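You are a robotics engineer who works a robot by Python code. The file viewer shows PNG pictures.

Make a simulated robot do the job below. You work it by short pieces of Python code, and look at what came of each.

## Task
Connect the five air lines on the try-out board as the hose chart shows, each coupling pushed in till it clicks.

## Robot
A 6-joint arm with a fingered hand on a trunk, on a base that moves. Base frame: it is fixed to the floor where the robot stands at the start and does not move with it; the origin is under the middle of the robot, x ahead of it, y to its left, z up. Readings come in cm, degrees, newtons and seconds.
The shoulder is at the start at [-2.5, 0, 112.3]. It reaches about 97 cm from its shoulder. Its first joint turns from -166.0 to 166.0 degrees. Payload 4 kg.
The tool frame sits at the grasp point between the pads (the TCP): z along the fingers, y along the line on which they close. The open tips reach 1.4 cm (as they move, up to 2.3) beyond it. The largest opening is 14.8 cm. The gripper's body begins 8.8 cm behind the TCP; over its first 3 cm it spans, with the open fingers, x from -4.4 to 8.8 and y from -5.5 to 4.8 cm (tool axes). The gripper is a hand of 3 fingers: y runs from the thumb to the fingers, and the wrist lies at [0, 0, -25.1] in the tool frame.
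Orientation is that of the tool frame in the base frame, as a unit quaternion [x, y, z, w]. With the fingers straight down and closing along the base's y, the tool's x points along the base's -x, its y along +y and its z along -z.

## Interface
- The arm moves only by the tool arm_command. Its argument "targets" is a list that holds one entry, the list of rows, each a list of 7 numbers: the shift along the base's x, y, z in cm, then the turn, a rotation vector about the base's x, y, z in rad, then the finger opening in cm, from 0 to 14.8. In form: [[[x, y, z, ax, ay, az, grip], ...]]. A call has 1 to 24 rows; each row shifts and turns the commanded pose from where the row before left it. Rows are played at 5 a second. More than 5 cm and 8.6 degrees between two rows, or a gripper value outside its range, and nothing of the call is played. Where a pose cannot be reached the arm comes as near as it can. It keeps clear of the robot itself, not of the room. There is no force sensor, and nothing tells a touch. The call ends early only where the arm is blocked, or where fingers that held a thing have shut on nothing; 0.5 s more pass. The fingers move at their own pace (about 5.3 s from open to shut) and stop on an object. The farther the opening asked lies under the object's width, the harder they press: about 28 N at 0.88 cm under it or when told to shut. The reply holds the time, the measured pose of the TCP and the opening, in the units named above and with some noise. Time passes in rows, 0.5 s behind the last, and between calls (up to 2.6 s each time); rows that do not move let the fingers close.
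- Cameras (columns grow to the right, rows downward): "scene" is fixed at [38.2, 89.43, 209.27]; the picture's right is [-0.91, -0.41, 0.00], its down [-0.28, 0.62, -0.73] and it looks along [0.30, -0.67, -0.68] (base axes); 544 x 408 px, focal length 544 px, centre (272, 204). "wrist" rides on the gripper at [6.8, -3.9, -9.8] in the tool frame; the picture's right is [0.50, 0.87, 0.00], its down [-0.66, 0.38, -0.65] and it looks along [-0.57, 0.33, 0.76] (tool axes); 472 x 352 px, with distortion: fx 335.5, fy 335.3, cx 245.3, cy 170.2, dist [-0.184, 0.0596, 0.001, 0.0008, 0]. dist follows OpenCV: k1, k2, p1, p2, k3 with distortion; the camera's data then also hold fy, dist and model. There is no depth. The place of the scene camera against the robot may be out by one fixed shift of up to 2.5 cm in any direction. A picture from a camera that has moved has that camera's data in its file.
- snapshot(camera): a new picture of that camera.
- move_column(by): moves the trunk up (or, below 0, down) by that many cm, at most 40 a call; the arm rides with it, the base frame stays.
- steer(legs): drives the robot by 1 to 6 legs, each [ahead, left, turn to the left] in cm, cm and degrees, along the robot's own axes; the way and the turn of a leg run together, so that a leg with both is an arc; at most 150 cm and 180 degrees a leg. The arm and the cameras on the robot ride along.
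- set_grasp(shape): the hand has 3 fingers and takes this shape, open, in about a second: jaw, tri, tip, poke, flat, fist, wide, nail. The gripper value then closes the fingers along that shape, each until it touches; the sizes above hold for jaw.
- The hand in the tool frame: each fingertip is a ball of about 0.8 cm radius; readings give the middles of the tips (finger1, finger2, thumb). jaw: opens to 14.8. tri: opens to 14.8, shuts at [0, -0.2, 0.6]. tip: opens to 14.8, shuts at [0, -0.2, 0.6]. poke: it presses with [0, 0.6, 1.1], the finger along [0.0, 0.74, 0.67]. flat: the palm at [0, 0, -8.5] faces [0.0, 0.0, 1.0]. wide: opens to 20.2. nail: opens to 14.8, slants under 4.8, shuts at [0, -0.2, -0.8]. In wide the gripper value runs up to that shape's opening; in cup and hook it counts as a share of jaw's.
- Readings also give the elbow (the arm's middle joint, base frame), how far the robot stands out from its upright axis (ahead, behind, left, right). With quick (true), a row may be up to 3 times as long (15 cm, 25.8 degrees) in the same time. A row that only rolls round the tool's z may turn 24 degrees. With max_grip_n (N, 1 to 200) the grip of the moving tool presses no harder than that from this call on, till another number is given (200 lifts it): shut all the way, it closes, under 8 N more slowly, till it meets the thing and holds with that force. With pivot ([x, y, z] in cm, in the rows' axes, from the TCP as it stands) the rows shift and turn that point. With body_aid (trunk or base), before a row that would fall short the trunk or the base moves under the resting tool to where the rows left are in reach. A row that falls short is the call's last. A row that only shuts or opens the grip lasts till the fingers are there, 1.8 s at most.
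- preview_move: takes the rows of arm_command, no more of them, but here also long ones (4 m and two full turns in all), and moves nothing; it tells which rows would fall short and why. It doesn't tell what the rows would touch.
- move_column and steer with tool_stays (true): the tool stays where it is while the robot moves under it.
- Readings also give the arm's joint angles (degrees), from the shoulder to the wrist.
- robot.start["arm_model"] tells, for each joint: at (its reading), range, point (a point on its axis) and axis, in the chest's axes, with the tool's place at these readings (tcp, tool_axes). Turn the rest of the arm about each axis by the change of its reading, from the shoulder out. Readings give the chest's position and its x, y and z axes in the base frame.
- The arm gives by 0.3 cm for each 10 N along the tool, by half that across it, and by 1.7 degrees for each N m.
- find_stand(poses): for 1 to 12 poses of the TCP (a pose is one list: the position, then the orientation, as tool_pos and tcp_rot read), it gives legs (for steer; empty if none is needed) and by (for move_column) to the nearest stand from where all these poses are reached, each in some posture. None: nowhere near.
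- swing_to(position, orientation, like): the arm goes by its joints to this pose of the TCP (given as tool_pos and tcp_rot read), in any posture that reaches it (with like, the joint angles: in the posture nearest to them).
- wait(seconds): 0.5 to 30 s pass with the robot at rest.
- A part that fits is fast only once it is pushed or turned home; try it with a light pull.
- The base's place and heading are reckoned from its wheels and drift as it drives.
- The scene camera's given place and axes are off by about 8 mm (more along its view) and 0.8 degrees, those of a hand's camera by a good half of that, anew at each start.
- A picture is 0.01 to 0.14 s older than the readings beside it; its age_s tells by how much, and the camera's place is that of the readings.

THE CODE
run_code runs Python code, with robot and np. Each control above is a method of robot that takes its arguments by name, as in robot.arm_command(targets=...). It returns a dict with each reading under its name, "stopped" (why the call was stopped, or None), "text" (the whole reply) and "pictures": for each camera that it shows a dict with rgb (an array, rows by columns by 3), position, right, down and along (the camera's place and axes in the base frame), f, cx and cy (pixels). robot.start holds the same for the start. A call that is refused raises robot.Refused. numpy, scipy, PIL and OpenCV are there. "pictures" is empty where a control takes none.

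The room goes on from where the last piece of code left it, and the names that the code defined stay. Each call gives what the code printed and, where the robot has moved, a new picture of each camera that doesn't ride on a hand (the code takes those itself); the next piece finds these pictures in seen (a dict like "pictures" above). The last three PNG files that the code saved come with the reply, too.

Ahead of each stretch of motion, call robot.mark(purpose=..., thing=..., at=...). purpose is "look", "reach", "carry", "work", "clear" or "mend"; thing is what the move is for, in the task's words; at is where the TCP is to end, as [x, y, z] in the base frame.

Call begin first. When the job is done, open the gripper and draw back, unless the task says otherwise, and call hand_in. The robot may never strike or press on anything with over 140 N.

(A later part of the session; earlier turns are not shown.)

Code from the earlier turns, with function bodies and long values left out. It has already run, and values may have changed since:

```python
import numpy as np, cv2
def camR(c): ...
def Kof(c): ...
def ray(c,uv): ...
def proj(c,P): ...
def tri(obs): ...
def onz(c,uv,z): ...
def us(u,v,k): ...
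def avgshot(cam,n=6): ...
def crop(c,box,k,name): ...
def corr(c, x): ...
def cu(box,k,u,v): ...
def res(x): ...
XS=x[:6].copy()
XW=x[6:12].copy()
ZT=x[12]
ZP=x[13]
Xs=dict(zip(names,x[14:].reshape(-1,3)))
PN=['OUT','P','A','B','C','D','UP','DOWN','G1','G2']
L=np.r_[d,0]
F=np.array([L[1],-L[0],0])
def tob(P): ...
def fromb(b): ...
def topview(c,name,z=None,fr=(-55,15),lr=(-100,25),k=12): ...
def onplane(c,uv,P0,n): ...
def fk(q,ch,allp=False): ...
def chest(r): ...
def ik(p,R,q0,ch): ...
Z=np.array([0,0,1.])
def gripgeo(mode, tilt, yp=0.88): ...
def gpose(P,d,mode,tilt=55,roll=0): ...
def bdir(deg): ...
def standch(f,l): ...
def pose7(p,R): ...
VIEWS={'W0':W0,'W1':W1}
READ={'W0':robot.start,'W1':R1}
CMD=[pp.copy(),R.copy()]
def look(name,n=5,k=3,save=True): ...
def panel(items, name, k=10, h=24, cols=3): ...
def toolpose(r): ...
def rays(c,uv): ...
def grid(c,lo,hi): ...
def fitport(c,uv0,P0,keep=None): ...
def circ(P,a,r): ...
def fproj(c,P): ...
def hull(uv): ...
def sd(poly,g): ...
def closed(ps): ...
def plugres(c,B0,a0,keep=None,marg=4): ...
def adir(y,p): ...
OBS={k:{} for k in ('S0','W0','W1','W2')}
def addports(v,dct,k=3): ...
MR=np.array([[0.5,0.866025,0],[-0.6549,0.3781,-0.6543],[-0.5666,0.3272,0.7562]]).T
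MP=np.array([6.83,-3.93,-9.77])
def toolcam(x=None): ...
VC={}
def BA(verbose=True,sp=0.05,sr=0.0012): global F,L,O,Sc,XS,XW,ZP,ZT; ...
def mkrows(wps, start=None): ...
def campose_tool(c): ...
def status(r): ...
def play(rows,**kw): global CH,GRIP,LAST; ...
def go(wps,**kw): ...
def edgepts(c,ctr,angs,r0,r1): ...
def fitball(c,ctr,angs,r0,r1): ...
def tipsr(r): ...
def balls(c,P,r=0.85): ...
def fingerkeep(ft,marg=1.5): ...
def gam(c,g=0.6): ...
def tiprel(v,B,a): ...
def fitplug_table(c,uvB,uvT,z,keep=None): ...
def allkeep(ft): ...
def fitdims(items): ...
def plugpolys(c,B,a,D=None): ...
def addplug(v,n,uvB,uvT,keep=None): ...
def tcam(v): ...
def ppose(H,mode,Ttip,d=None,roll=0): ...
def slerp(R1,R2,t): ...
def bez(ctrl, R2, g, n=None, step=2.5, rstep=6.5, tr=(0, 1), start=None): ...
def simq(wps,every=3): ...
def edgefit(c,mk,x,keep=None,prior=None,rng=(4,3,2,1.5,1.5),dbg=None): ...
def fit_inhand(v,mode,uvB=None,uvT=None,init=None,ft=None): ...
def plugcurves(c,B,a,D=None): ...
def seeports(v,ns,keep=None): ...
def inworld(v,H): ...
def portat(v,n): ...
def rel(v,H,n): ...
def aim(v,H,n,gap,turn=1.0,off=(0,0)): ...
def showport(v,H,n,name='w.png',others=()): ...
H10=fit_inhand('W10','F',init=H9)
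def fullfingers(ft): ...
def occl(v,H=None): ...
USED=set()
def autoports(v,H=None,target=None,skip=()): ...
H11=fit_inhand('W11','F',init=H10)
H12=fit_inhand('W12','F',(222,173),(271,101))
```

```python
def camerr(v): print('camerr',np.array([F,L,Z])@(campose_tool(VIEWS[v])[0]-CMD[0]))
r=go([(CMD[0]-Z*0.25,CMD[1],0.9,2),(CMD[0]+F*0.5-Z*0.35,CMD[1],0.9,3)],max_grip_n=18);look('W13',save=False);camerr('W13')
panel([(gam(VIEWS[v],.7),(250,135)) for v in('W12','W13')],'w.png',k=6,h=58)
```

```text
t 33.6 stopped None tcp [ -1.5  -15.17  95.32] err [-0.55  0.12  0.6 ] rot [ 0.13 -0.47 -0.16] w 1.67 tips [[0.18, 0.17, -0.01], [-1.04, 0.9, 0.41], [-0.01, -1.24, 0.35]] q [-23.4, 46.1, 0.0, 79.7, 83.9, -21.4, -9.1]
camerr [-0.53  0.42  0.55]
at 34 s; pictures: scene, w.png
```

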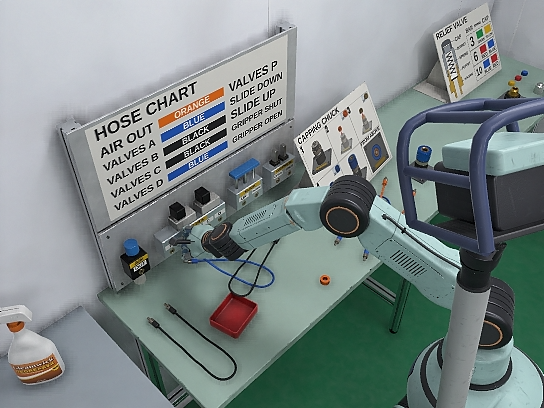

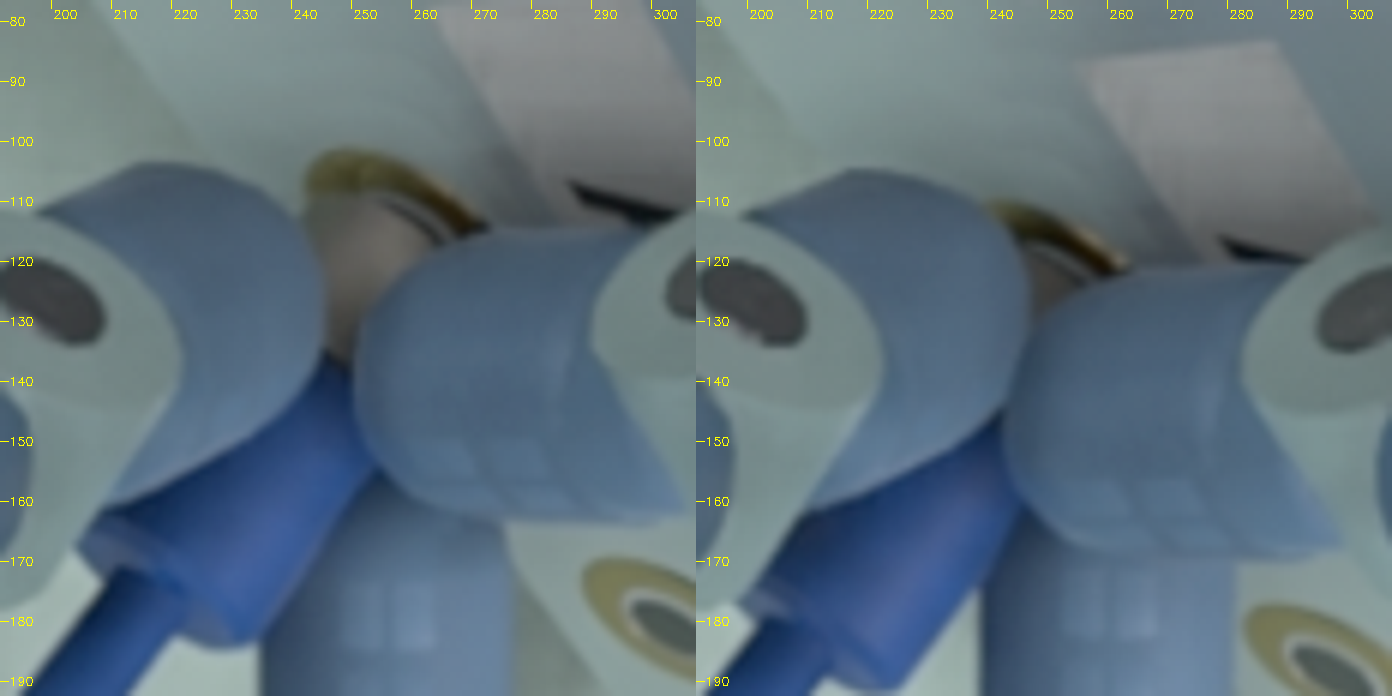

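```python
r=go([(CMD[0]-F*0.6+Z*0.4+L*0.1,CMD[1],0.9,2),(CMD[0]-F*1.4+Z*0.4+L*0.1,CMD[1],0.9,3)],max_grip_n=10);look('W14',save=False);camerr('W14')
panel([(gam(VIEWS[v],.7),(250,135)) for v in('W13','W14')],'w.png',k=6,h=58)
```

```text
t 35.2 stopped None tcp [ -2.17 -15.17  95.27] err [0.19 0.02 0.15] rot [ 0.29 -0.05  0.02] w 1.36 tips [[0.41, 0.14, 0.07], [-0.77, 0.87, 0.36], [0.0, -1.22, 0.43]] q [-23.8, 45.0, 0.0, 81.9, 81.9, -21.8, -6.6]
camerr [0.2  0.24 0.26]
at 35 s; pictures: scene, w.png
```

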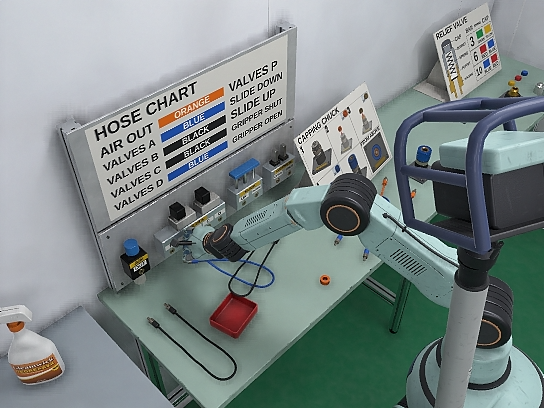

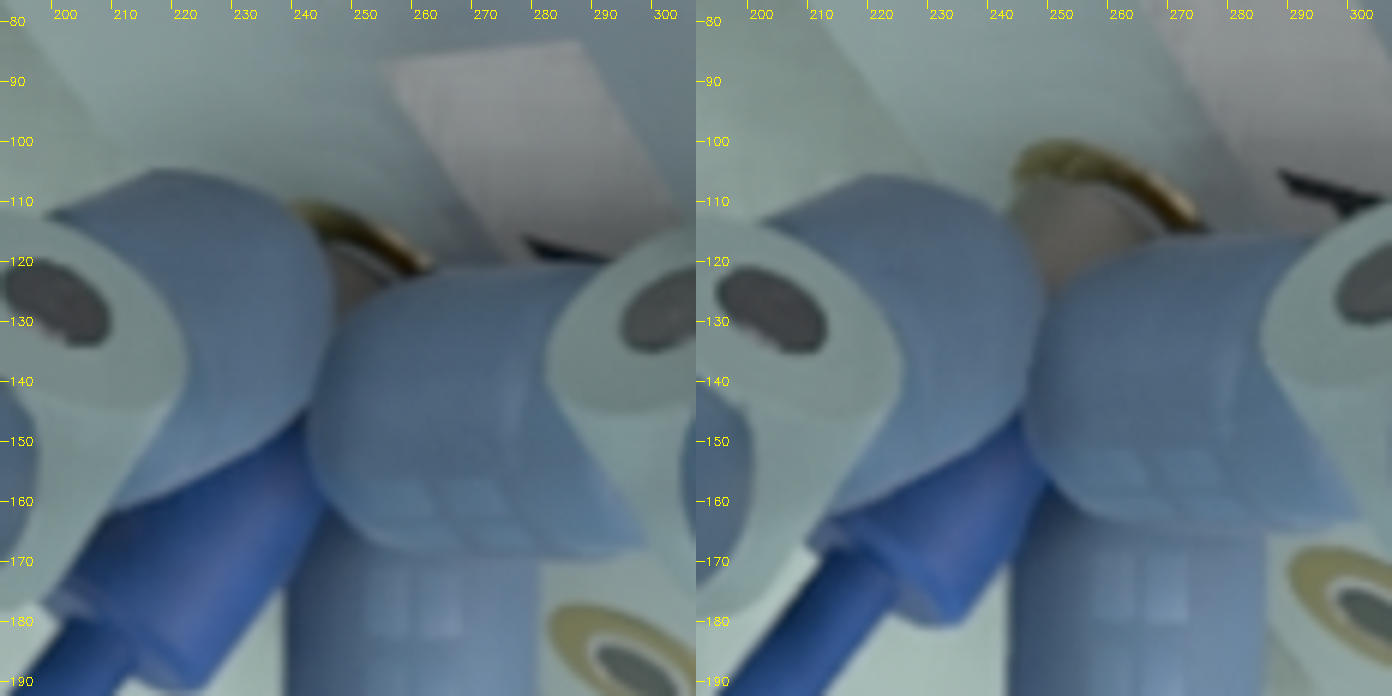

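```python
USED.add('A')
tgt=CMD[0]-F*3.5+Z*4
robot.mark(purpose='clear',thing='blue coupling in VALVES A',at=list(map(float,tgt)))
r=go([(CMD[0],CMD[1],3.4,1)]+bez([tgt],CMD[1],3.4,n=4));c=look('W15');autoports('W15')
crop(seen['scene'],(150,170,350,320),6,'b.png')
```

```text
t 37.2 stopped None tcp [ -5.9  -15.2   99.19] err [-0.04 -0.01  0.07] rot [ 0.29 -0.05  0.02] w 3.48 tips [[2.16, 1.3, 0.6], [-2.25, 1.19, 0.62], [0.04, -2.58, 0.54]] q [-25.5, 37.2, 0.0, 90.5, 82.0, -23.2, -5.7]
W15 ports {'B': [0.1, 0.5], 'C': [0.1, 0.4], 'D': [-0.1, 0.4]}
at 37 s; pictures: scene, w.png, b.png
```

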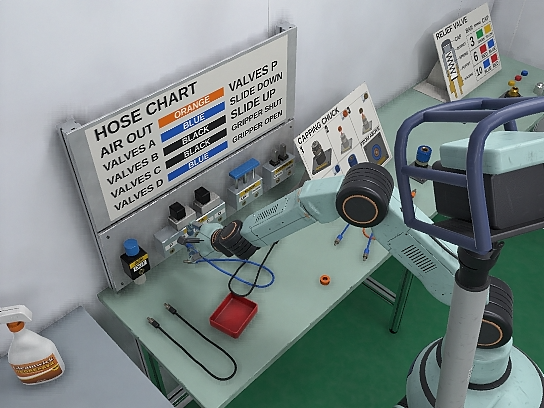

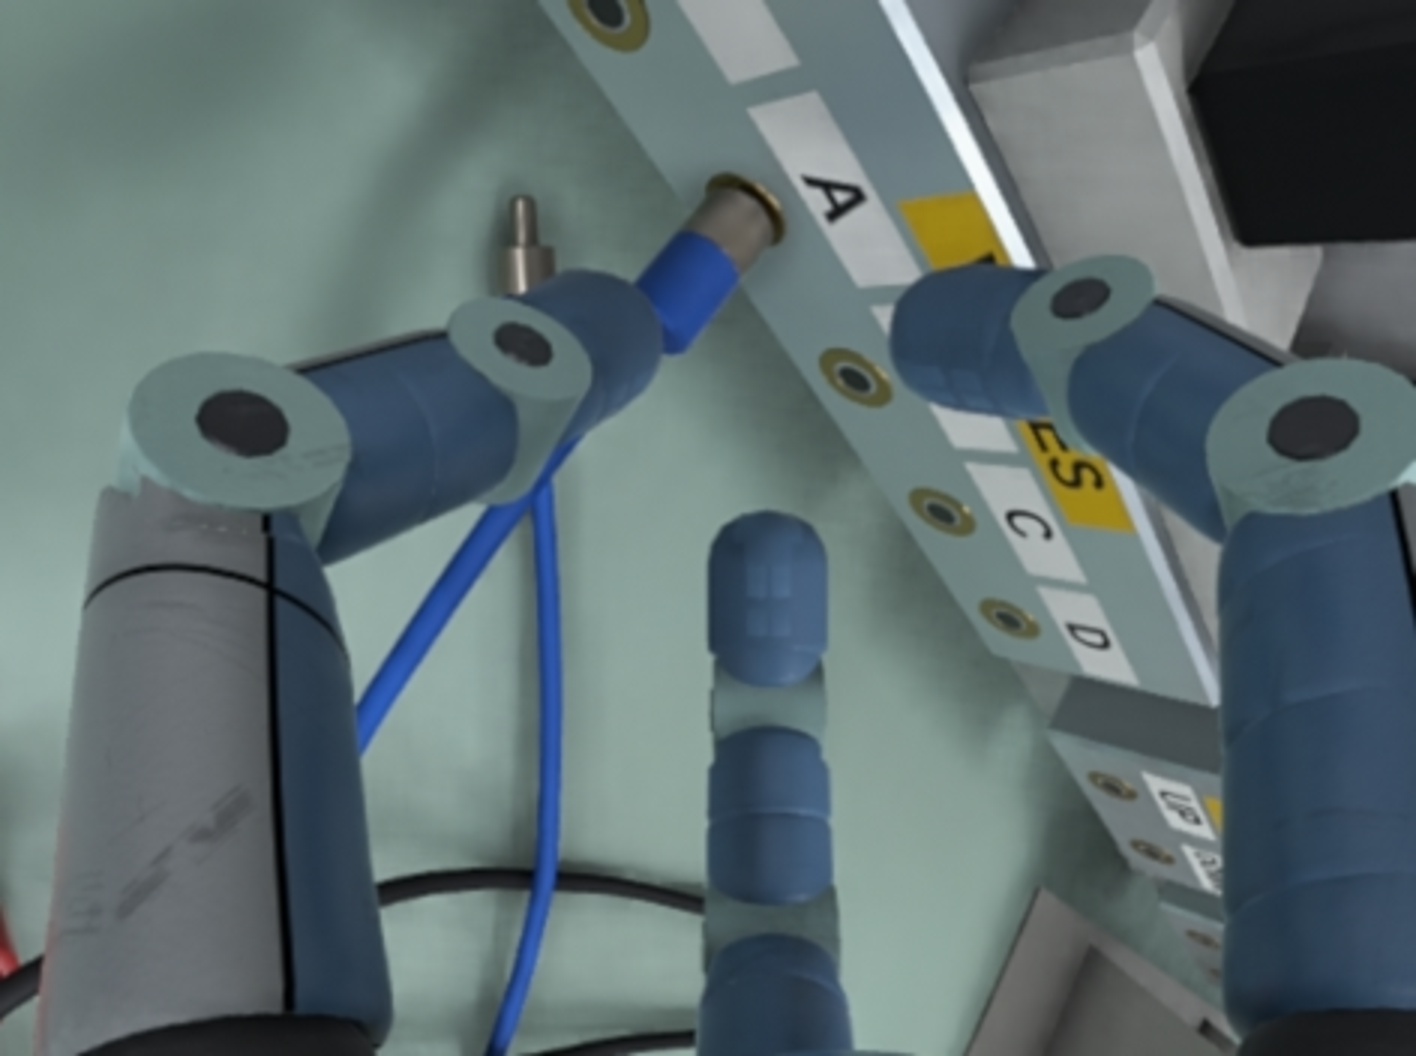

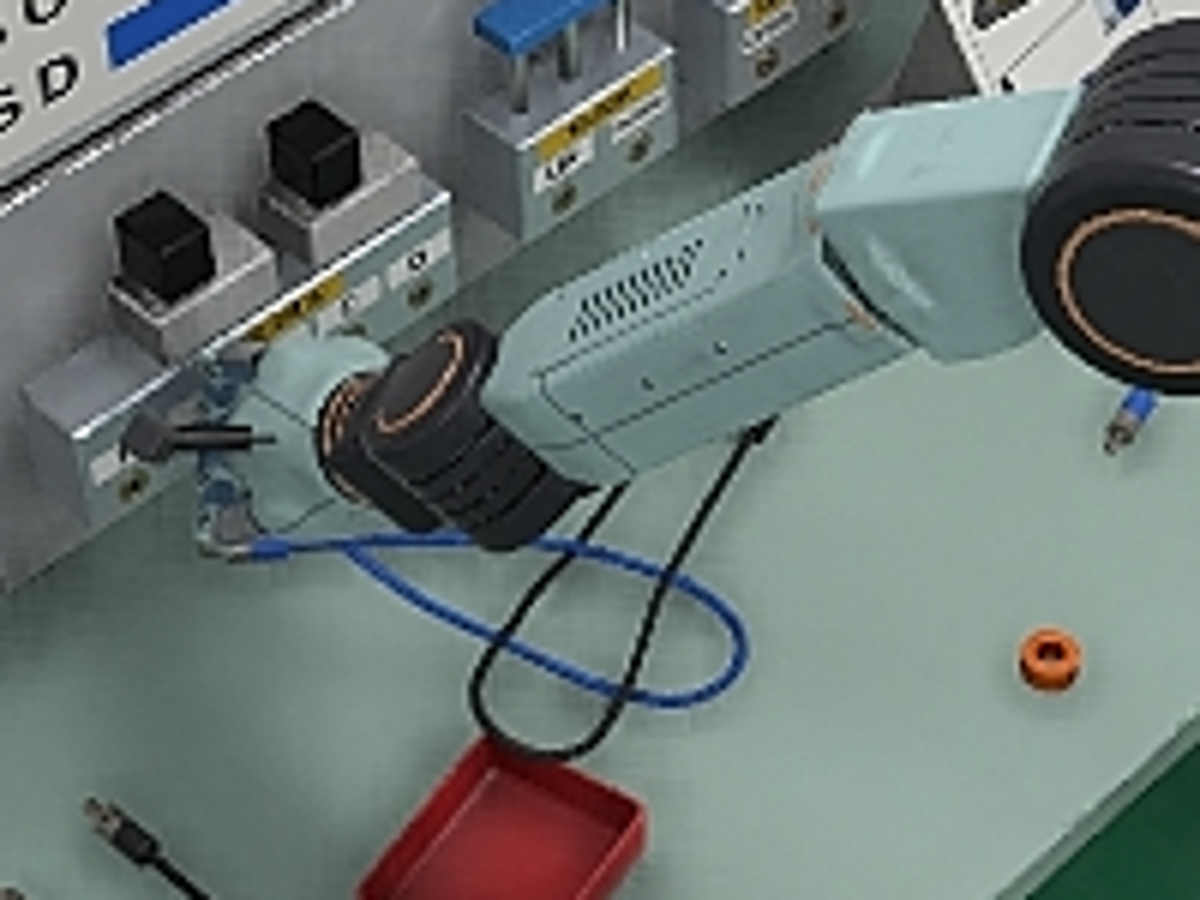

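```python
BA(False)
def seat(v,n,g0=0.15,show=True):
    c=VC[v] if v in VC else corr(VIEWS[v],XW);kp=occl(v);ring=hull(fproj(c,np.vstack([circ(Xs[n]+F*s,F,.5) for s in(0.25,1.4)])));col=hull(fproj(c,np.vstack([circ(Xs[n]-F*s,F,.85) for s in(0.1,3.5)])))
    def mk(x):
        a=F+L*x[1]+Z*x[2];a/=np.linalg.norm(a);return Xs[n]-a*(3+x[0]),a
    x=edgefit(c,mk,[g0,0,0],lambda g:kp(g)&(sd(col,g)<0.5),lambda x:x[1:]/0.02,rng=(2.5,2,1.5,1.5));print(v,n,'gap %.2f'%x[0],'yaw,pitch',np.degrees(x[1:]),'rms %.2f'%edgefit.rms,len(edgefit.E))
    return (gam(c,.8),fproj(c,Xs[n]-F*1.3)[0],[fproj(c,k) for k in plugcurves(c,*mk(x))[6:11]]+closed([fproj(c,circ(Xs[n],F,.85))]))
t=seat('W15','A');panel([t,t[:2]],'a.png',k=9,h=36)
topview(corr(avgshot('scene',4)[0],XS),'top.png',fr=(-45,10),lr=(-95,15))
c=VC['W15'];print(tob(onz(c,us(522,197,3),ZT)),tob(onz(c,us(541,480,3),ZT-.3)))
```

```text
cost 19.2 n 135 XW [-0.42  0.32 -0.3 ] [0.05 0.05 0.08] [ 0.15 -0.09  0.14] [0.08 0.09 0.15] ZT,ZP [85.69 94.14] [0.11 0.07] yaw -21.63 O [108.27  17.32   0.  ] odo [-0.11 -0.19] -0.06
W15 A gap 0.09 yaw,pitch [3.09 4.75] rms 0.14 77
[  1.05 -14.15  85.69] [ -3.65 -19.73  85.39]
at 37 s; pictures: a.png, top.png
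```

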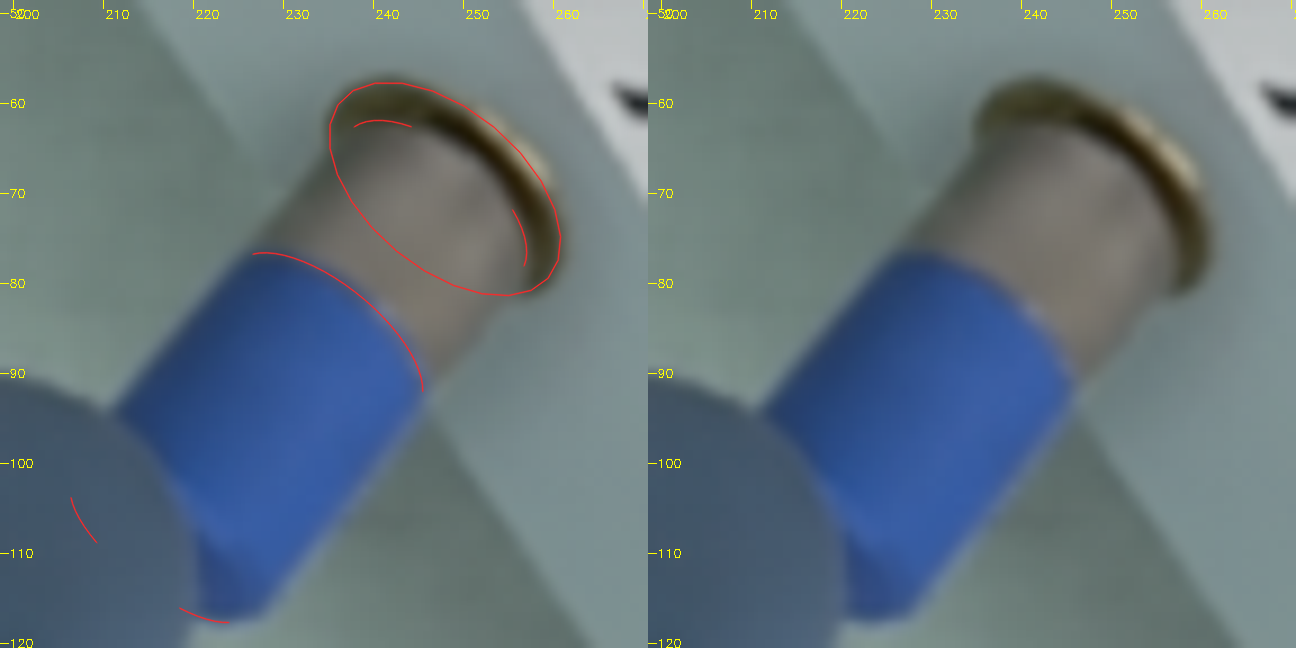

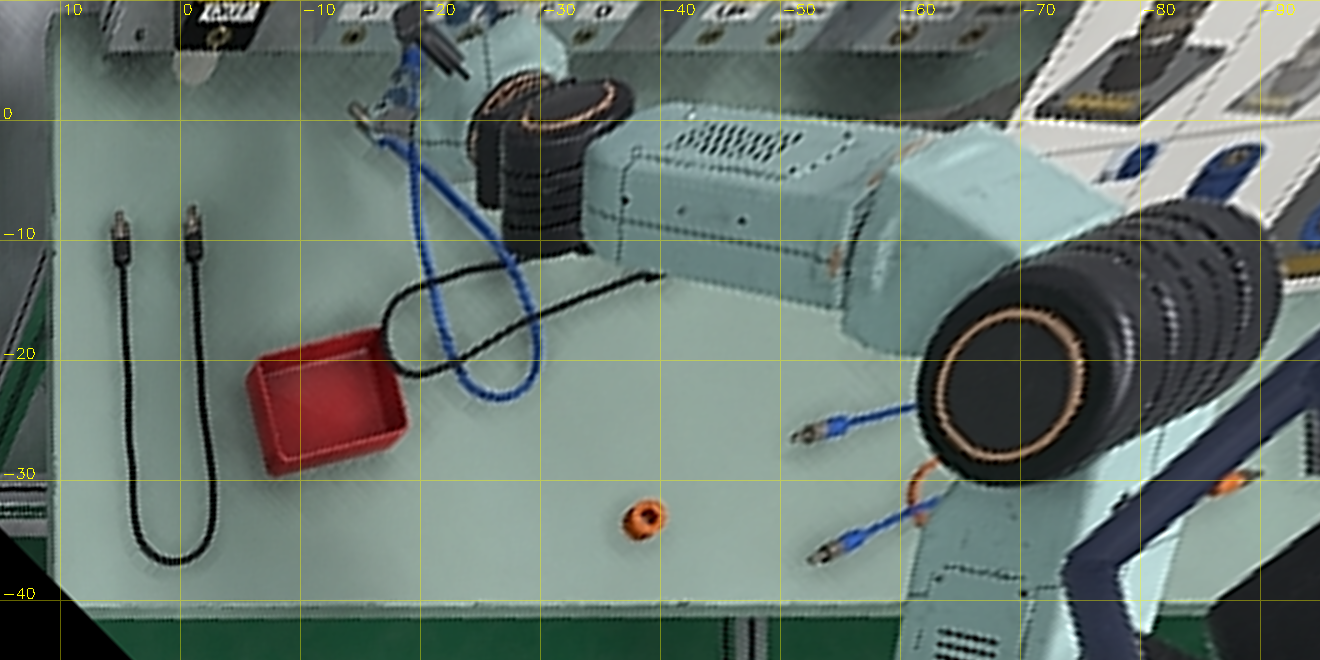

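```python
def tableplug(v,uvB,uvT,k=3,z=None,free=False,yaw=None):
    c=VC[v] if v in VC else corr(VIEWS[v],XW);z=ZT if z is None else z
    if k: uvB,uvT=us(*uvB,k),us(*uvT,k)
    B=onz(c,uvB,z);T=onz(c,uvT,z);a=(T-B)/np.linalg.norm(T-B);B=T-a*4.2;y0=np.arctan2(a[1],a[0])
    mk=lambda x:(np.r_[x[:2],z]-adir(x[2],x[3])*1.5,adir(x[2],x[3]))
    x=edgefit(c,mk,np.r_[(B+1.5*a)[:2],y0,0],occl(v),lambda x:[x[3]/(0.3 if free else 0.003),(x[2]-y0)/(yaw or .2)],rng=(3,2,1.5,1.5));B,a=mk(x)
    print(v,'plug B',tob(B),'yaw %.1f pitch %.1f'%(np.degrees(np.arctan2(a@L,a@F)),np.degrees(x[3])),'rms %.2f'%edgefit.rms,len(edgefit.E))
    tableplug.t=(gam(c,.8),fproj(c,B+2*a)[0],[fproj(c,k) for k in plugcurves(c,B,a)]);return B,a
B,a=tableplug('W15',(538,480),(522,199),yaw=0.01)
PG=B+a*0.8-Z*0.1
pp,R=gpose(PG-a*4.5+Z*1.8,a,'F',58)
robot.mark(purpose='reach',thing='other coupling of the blue air line',at=list(map(float,gpose(PG,a,'F',58)[0])))
w=bez([pp+Z*11-F*1.5,pp+Z*7-F*1,pp],R,3.2,step=1.8,rstep=7,tr=(0,0.7));simq(w)
r=go(w);c=look('W16');autoports('W16')
crop(seen['scene'],(150,170,350,320),6,'b.png') if False else None
```

```text
W15 plug B [ -1.8  -17.3   85.69] yaw 47.9 pitch 0.0 rms 0.16 48
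0 [ -6. -16.  99.] [-24.  36.   0.  93.  73. -20.   0.] 
3 [ -6. -19.  98.] [-15.  35.   0.  99.  -3. -15.  61.] 
6 [ -5. -20.  95.] [ -6.  41.   0.  94. -60. -29.  98.] 
9 [ -5. -20.  91.] [ -3.  49.   0.  87. -75. -38. 103.] 
12 [ -4. -20.  88.] [ -2.  52.   0.  85. -73. -39. 101.] 
max step 33.4
t 40.3 stopped None tcp [ -4.19 -20.15  88.41] err [ 0.11 -0.07 -0.04] rot [-0.07  0.05  0.15] w 3.21 tips [[2.14, 1.25, 0.61], [-2.14, 1.21, 0.57], [0.05, -2.46, 0.58]] q [-2.5, 52.3, 0.0, 84.5, -73.9, -38.6, 101.1]
W16 ports {}
at 40 s; pictures: scene, w.png
```

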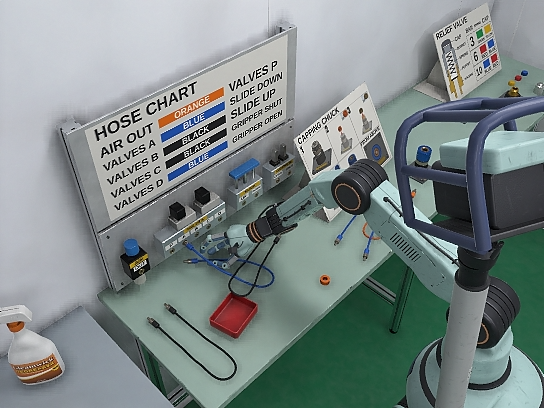

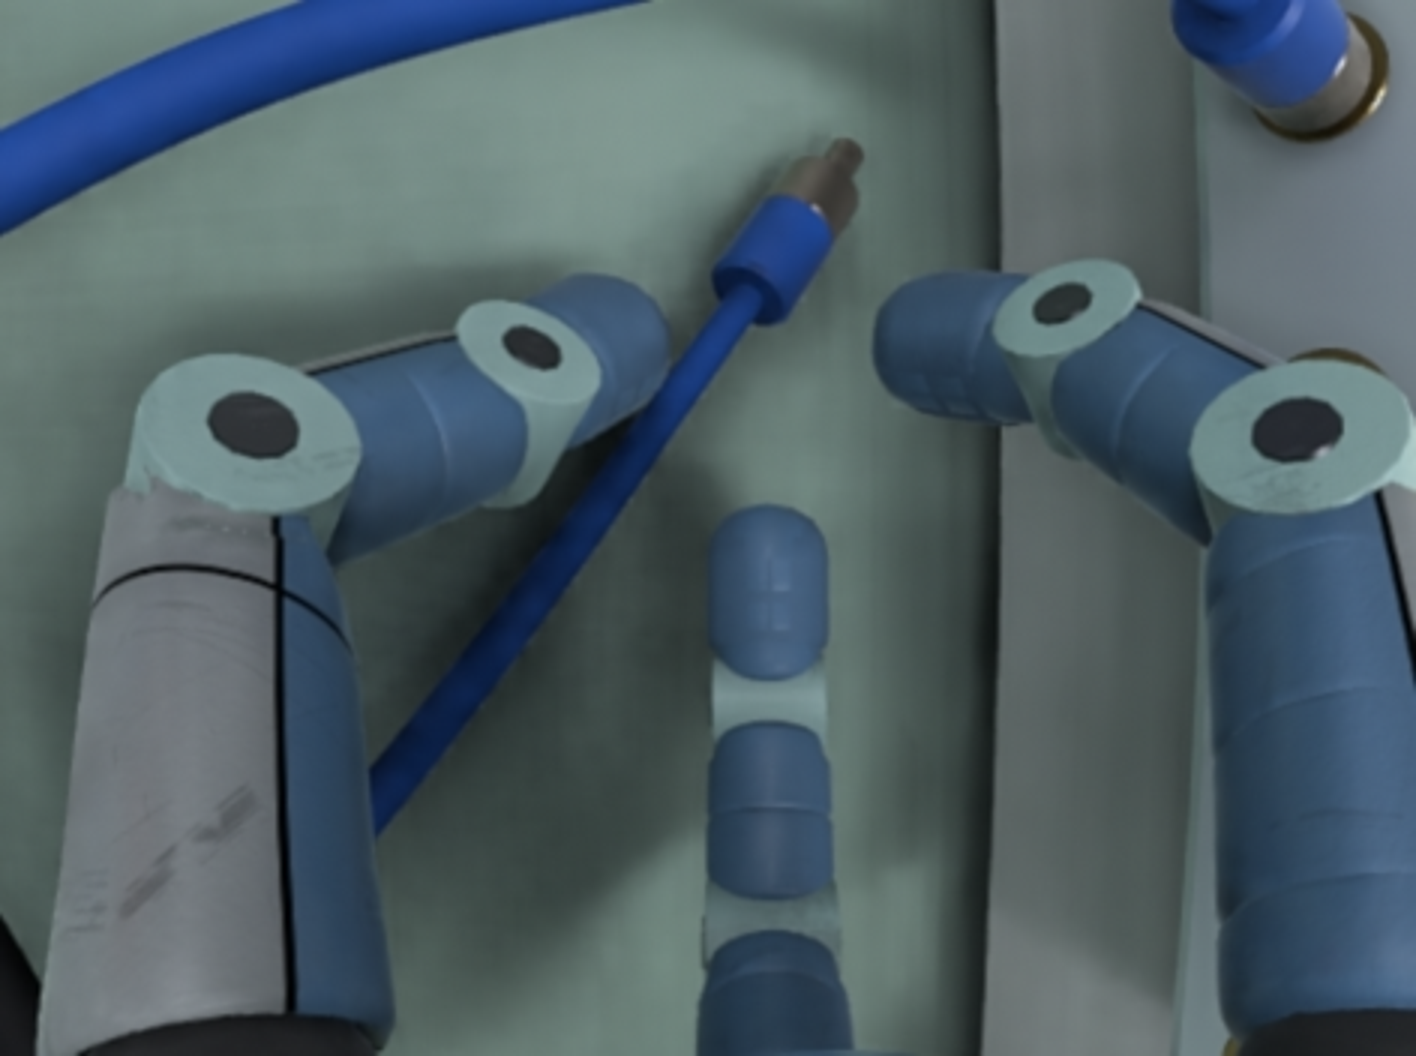

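```python
B,a=tableplug('W16',(748,292),(848,150),free=True);B,a=tableplug('W16',(748,292),(848,150));panel([tableplug.t],'a.png',k=7,h=45)
c=corr(VIEWS['W16'],XW)
HP=[]
for u1,u2 in [((0,132),(38,215)),((150,58),(184,140)),((300,3),(326,85))]:
    o,d1=ray(c,us(*u1,3));o,d2=ray(c,us(*u2,3));ds=0.29/np.sin(np.arccos(d1@d2)/2);HP.append(o+(d1+d2)/np.linalg.norm(d1+d2)*ds);print(tob(HP[-1]))
def handpts(r=2.0):
    out={}
    for n,an in zip(('f1','f2','th'),np.radians([30,150,-90])):
        e=np.array([np.cos(an),np.sin(an),0])
        out[n+'tip']=(e*r+Z*.55,.85);out[n+'k']=(e*(r+1)-Z*1.1,1.0);out[n+'m']=(e*np.interp(r,[.8,2.6,8.2],[4.4,5.4,6.5])-Z*3.8,1.25);out[n+'b']=(e*3.7-Z*9,1.4)
    out['cam']=(MP-MR[:,2]*1.0,1.9);out['body']=(np.array([0,0,-11.]),3.6);out['body2']=(np.array([0,0,-16.]),3.2);out['wrist']=(np.array([0,0,-25.1]),6)
    return out
PG=B+a*0.75-Z*0.1;pp,R=gpose(PG,a,'F',58)
for n,(P,rr) in handpts(2.0).items():
    W=pp+R@P;b=tob(W);dpl=np.linalg.norm(b-[np.clip(b[0],-3,0),-15,ZP])-.72-rr;dbl=np.hypot(max(0,-b[0]+.1),max(0,ZP-1.7-b[2]))-rr
    print(n,b,'plugA %.1f block %.1f hose %.1f table %.1f'%(dpl,dbl,min(np.linalg.norm(W-h) for h in HP)-rr-.3,b[2]-rr-(ZT-.72)))
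print(tob(onplane(c,us(1200,200,3),Xs['A']+F*.1,F)))
```

```text
W16 plug B [ -1.84 -17.19  85.68] yaw 49.0 pitch 0.4 rms 0.15 120
W16 plug B [ -1.84 -17.18  85.69] yaw 48.8 pitch 0.1 rms 0.15 120
[-12.85 -18.16  89.05]
[-12.03 -17.62  89.58]
[-11.2  -17.18  90.08]
f1tip [ -0.37 -15.5   88.06] plugA 4.5 block 3.6 hose 10.0 table 2.2
f1k [ -0.95 -16.16  89.78] plugA 2.8 block 1.9 hose 9.0 table 3.8
f1m [ -1.74 -17.06  92.96] plugA 0.4 block 0.6 hose 8.3 table 6.7
f1b [ -5.12 -20.93  94.55] plugA 4.2 block 3.8 hose 6.7 table 8.2
f2tip [ -0.11 -17.84  85.51] plugA 7.5 block 6.1 hose 10.9 table -0.3
f2k [ -0.56 -19.66  85.96] plugA 7.7 block 5.5 hose 10.4 table -0.0
f2m [ -1.08 -22.97  86.51] plugA 9.1 block 4.8 hose 10.6 table 0.3
f2b [ -4.64 -25.25  89.84] plugA 9.1 block 4.0 hose 8.7 table 3.5
thtip [ -2.72 -15.56  85.51] plugA 7.1 block 6.6 hose 8.6 table -0.3
thk [ -4.47 -16.24  85.96] plugA 6.7 block 6.9 hose 6.6 table -0.0
thm [ -7.69 -17.2   86.51] plugA 7.2 block 8.5 hose 3.5 table 0.3
thb [ -9.46 -21.03  89.84] plugA 7.7 block 8.5 hose 2.5 table 3.5
cam [-11.33 -16.81  95.85] plugA 6.1 block 9.5 hose 3.6 table 9.0
body [ -7.52 -23.68  92.47] plugA 5.6 block 4.0 hose 3.9 table 3.9
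body2 [-10.31 -26.88  95.11] plugA 10.1 block 7.2 hose 7.4 table 6.9
wrist [-15.4  -32.69  99.92] plugA 15.6 block 9.5 hose 12.0 table 9.0
[  0.11 -16.26  92.41]
at 40 s; pictures: a.png
```

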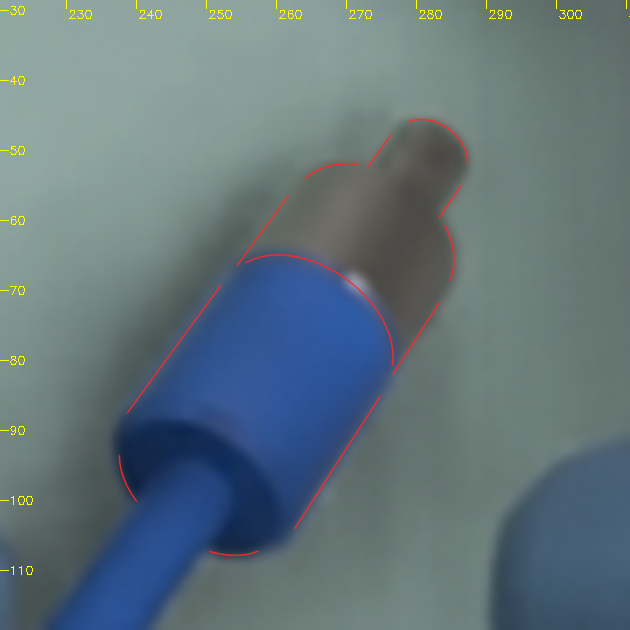

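```python
PG=B+a*0.75-Z*0.03;pp,R=gpose(PG,a,'F',58)
r=go([(pp-a*1.6+Z*0.55,R,3.2,3),(pp+Z*0.3,R,2.7,3),(pp,R,2.3,2),(pp,R,0.9,1)],max_grip_n=10)
look('W17',save=False);tiprel('W17',B,a)
def intool(v,B,a): tp,tR=campose_tool(VIEWS[v]);return tR.T@(B-tp),tR.T@a
def showhand(vs,name='w.png'): panel([(gam(tcam(v),.7),fproj(tcam(v),H[0]+2*H[1])[0],[fproj(tcam(v),k) for k in plugcurves(tcam(v),*H)]) for v,H in vs],name,k=5,h=62)
H17=fit_inhand('W17','F',init=intool('W17',B,a));showhand([('W17',H17)])
```

```text
t 43.5 stopped None tcp [ -1.2  -16.72  86.85] err [ 0.18 -0.07  0.13] rot [ 0.03 -0.1   0.04] w 1.55 tips [[0.65, 0.3, 0.15], [-1.12, 0.86, 0.49], [0.03, -1.52, 0.49]] q [-5.3, 58.1, 0.0, 74.1, -77.6, -36.2, 107.4]
camerr [ 0.05 -0.02  0.06]
[1.23 0.01 1.62]
[ 0.86 -1.36  0.37]
[0.75 1.28 0.21]
W17 s 0.80 delta 0.17 yaw 2.1 pitch -5.1 tip [0.86 0.35 3.53] px [270.62  94.34] dists [1.51, 1.34, 1.33] rms 0.20 n 59
at 43 s; pictures: scene, w.png
```

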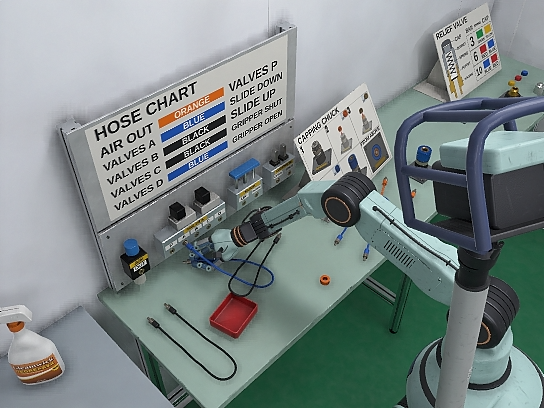

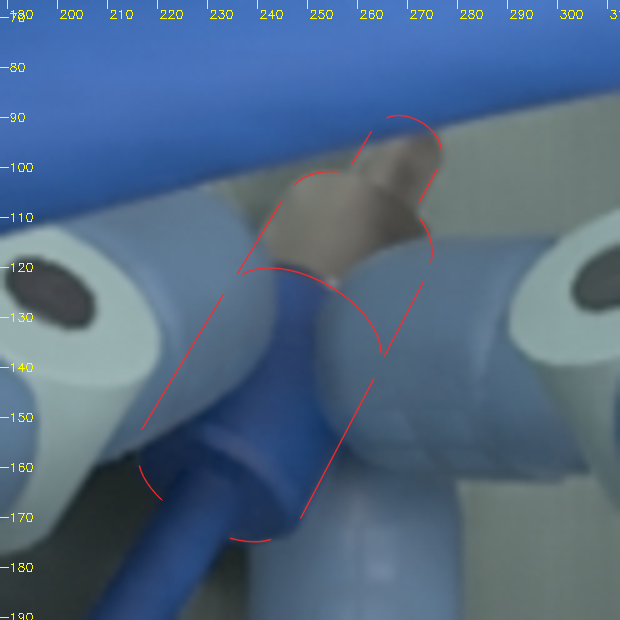

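```python
pp,R=ppose(H17,'F',Xs['DOWN']-F*1.8)
robot.mark(purpose='carry',thing='blue air line coupling to SLIDE DOWN',at=list(map(float,pp)))
w=bez([CMD[0]-a*7+Z*0.6,fromb([-10,-30,93]),pp-F*6+Z*.5,pp],R,0.9,step=2.0,tr=(0.12,0.95));simq(w)
r=go(w);c=look('W18');H18=fit_inhand('W18','F',init=H17);autoports('W18',H18,'DOWN');rel('W18',H18,'DOWN');showport('W18',H18,'DOWN','a.png')
```

```text
0 [ -2. -17.  87.] [ -5.  57.   0.  77. -76. -37. 105.] 
3 [ -4. -20.  88.] [ -2.  53.   0.  85. -71. -39.  99.] 
6 [ -6. -25.  89.] [ -1.  46.   0.  98. -54. -38.  86.] 
9 [ -8. -30.  91.] [  1.  40.   0. 107. -38. -38.  77.] 
12 [ -9. -36.  93.] [  3.  36.   0. 113. -25. -38.  71.] 
15 [ -9. -41.  95.] [  5.  35.   0. 113. -13. -36.  67.] 
18 [ -6. -44.  95.] [  5.  36.   0. 109.  -5. -33.  64.] 
19 [ -5. -44.  95.] [  5.  37.   0. 107.  -6. -32.  64.] 
max step 5.8
t 48.0 stopped None tcp [ -5.28 -43.65  95.15] err [ 0.05 -0.01  0.05] rot [-0.03  0.05 -0.02] w 1.52 tips [[0.68, 0.37, 0.35], [-1.25, 0.65, 0.49], [0.0, -1.57, 0.59]] q [5.2, 37.1, 0.0, 106.3, -5.6, -31.2, 64.1]
W18 s 0.78 delta 0.11 yaw -4.2 pitch -2.4 tip [0.75 0.65 3.48] px [275.03  99.81] dists [1.51, 1.26, 1.3] rms 0.15 n 63
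W18 ports {'DOWN': [1.1, 2.0]}
tip-port (f,l,z) [-1.86 -0.14  0.11] yaw,pitch [-6.28  2.61]
at 48 s; pictures: scene, w.png, a.png
```

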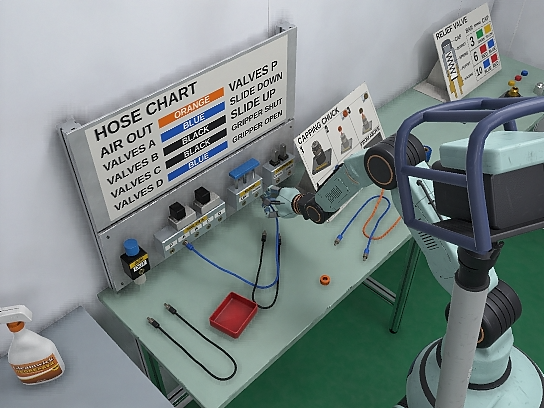

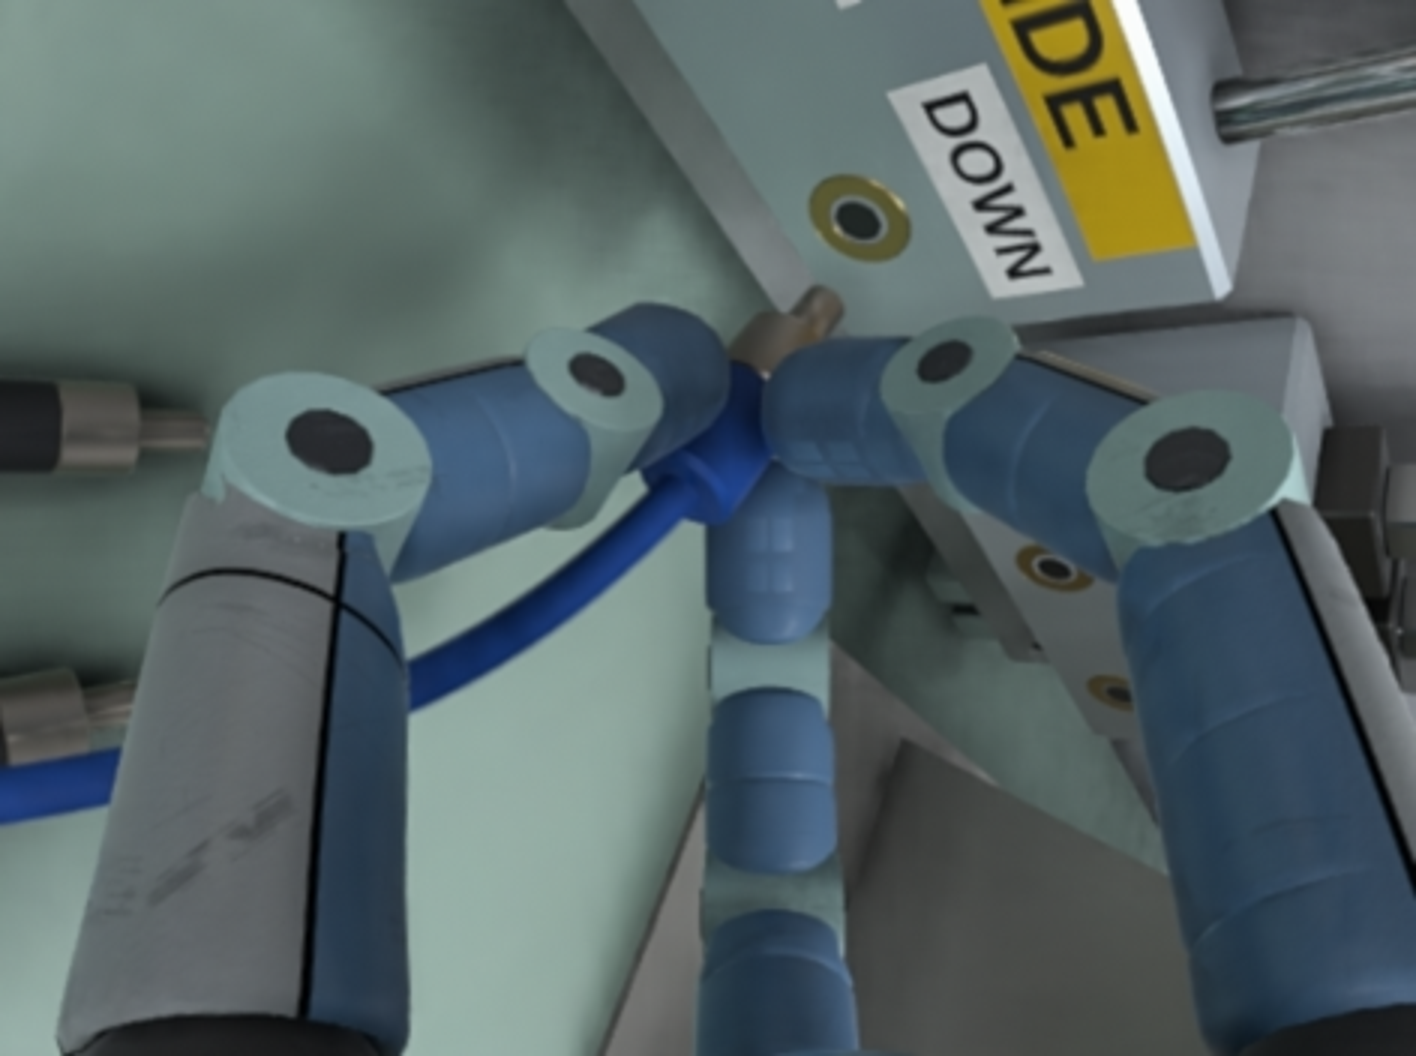

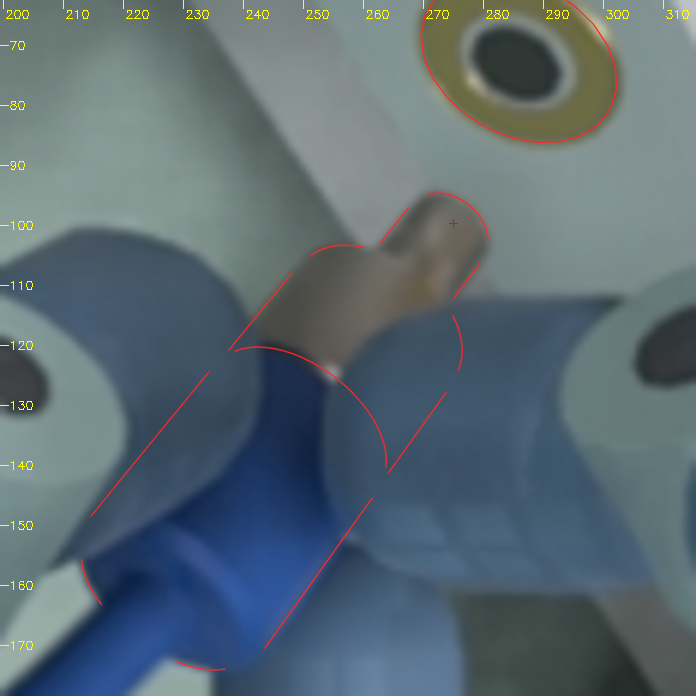

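```python
c=corr(VIEWS['W18'],XW);kp=occl('W18',H18)
OBS['W18']['G1']=fitport(c,us(1055,567,3),Xs['G1'],kp);OBS['W18']['G2']=fitport(c,us(1115,692,3),Xs['G1']-L*5.4,lambda g:g[:,0]<1128/3)
BA(False);print({n:tob(Xs[n]).round(2).tolist() for n in PN[6:]})
H18=fit_inhand('W18','F',init=H18)
pp,R=aim('W18',H18,'DOWN',0.35,turn=0.85)
r=go([(pp,R,0.9,4)]);look('W19',save=False);H19=fit_inhand('W19','F',init=H18);autoports('W19',H19,'DOWN');rel('W19',H19,'DOWN');showport('W19',H19,'DOWN')
```

```text
cost 21.2 n 142 XW [-0.43  0.32 -0.34] [0.05 0.05 0.08] [ 0.14 -0.08  0.12] [0.08 0.08 0.11] ZT,ZP [85.69 94.14] [0.11 0.07] yaw -21.64 O [108.29  17.33   0.  ] odo [-0.14 -0.19] -0.07
{'UP': [0.0, -38.3, 94.14], 'DOWN': [-0.01, -43.72, 94.15], 'G1': [0.02, -53.31, 94.15], 'G2': [-0.02, -58.67, 94.14]}
W18 s 0.78 delta 0.12 yaw -4.0 pitch -2.2 tip [0.76 0.65 3.48] px [275.07  99.75] dists [1.52, 1.26, 1.3] rms 0.16 n 62
tip-port (f,l,z) [-1.85 -0.15  0.1 ] yaw,pitch [-6.06  2.84]
t 52.1 stopped None tcp [ -3.76 -43.72  95.12] err [ 0.04  0.1  -0.03] rot [-0.17  0.01 -0.31] w 1.53 tips [[0.68, 0.37, 0.35], [-1.33, 0.78, 0.54], [0.01, -1.57, 0.49]] q [7.3, 38.1, 0.0, 101.5, -20.8, -26.2, 74.4]
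W19 s 0.74 delta 0.16 yaw -4.5 pitch 0.5 tip [0.83 0.78 3.42] px [278.42 100.61] dists [1.51, 1.35, 1.36] rms 0.16 n 63
W19 ports {'DOWN': [-0.0, -1.6]}
tip-port (f,l,z) [-0.25 -0.18  0.03] yaw,pitch [-1.59  3.18]
at 52 s; pictures: scene, w.png
```

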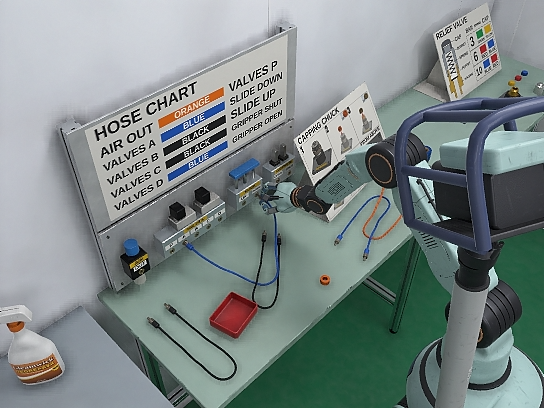

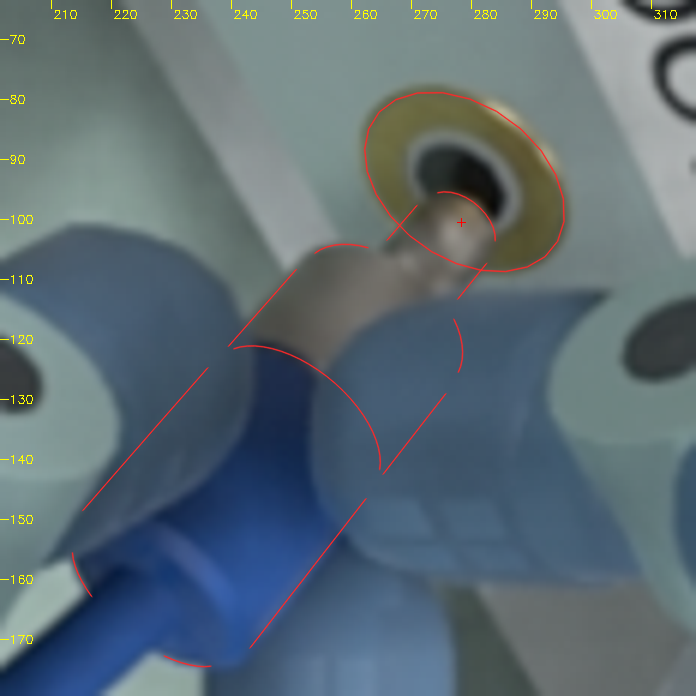

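```python
NV=[19]
def nv(): NV[0]+=1;return 'W%d'%NV[0]
def meas(mode,H,n,save=False,shift=0):
    v=nv();look(v,save=save);H2=fit_inhand(v,mode,init=(H[0]-H[1]*shift,H[1]));autoports(v,H2,n);e,a=rel(v,H2,n);camerr(v);return v,H2,e
def raw(vs,name='w.png',ctr=(250,135)): panel([(gam(VIEWS[v],.7),ctr) for v in vs],name,k=4,h=58)
pp,R=aim('W19',H19,'DOWN',0.1,turn=0.5)
robot.mark(purpose='work',thing='blue coupling into SLIDE DOWN',at=list(map(float,pp+F*1.3)))
r=go([(pp,R,0.9,2),(pp+F*0.6,R,0.9,2)]);v1,H,e=meas('F',H19,'DOWN');vs=[v1]
if e@F>0.25:
    r=go([(pp+F*1.75,R,0.9,4)]);v2,H2,e=meas('F',H,'DOWN',shift=0.2);vs.append(v2)
raw(vs)
```

```text
tip-port (f,l,z) [-0.25 -0.18  0.03] yaw,pitch [-1.59  3.18]
t 53.8 stopped None tcp [ -3.11 -43.56  95.42] err [-0.09  0.12  0.2 ] rot [-0.25 -0.2  -0.13] w 1.53 tips [[0.59, 0.3, 0.15], [-1.26, 0.69, 0.53], [0.01, -1.57, 0.49]] q [7.2, 38.5, 0.0, 99.0, -25.0, -23.1, 78.1]
W20 s 0.86 delta 0.11 yaw -4.2 pitch 1.3 tip [0.87 0.73 3.25] px [278.3  101.14] dists [1.47, 1.27, 1.32] rms 0.27 n 60
W20 ports {'DOWN': [0.1, -1.5]}
tip-port (f,l,z) [0.28 0.11 0.2 ] yaw,pitch [-0.33  2.58]
camerr [-0.04  0.13  0.05]
t 55.3 stopped None tcp [ -2.21 -43.58  95.39] err [-0.34  0.11  0.17] rot [-0.2  -0.2  -0.23] w 1.52 tips [[0.17, 0.02, -0.16], [-1.06, 0.79, 0.52], [0.05, -1.29, 0.34]] q [7.1, 39.4, 0.0, 96.8, -26.0, -21.7, 79.4]
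W21 s 1.11 delta 0.47 yaw -5.2 pitch 7.9 tip [0.84 0.84 2.95] px [280.43 105.97] dists [1.4, 1.25, 1.26] rms 0.37 n 34
W21 ports {'UP': [-0.8, -1.2]}
tip-port (f,l,z) [0.92 0.11 0.53] yaw,pitch [-1.44  9.03]
camerr [-0.32  0.17  0.14]
at 55 s; pictures: scene, w.png
```

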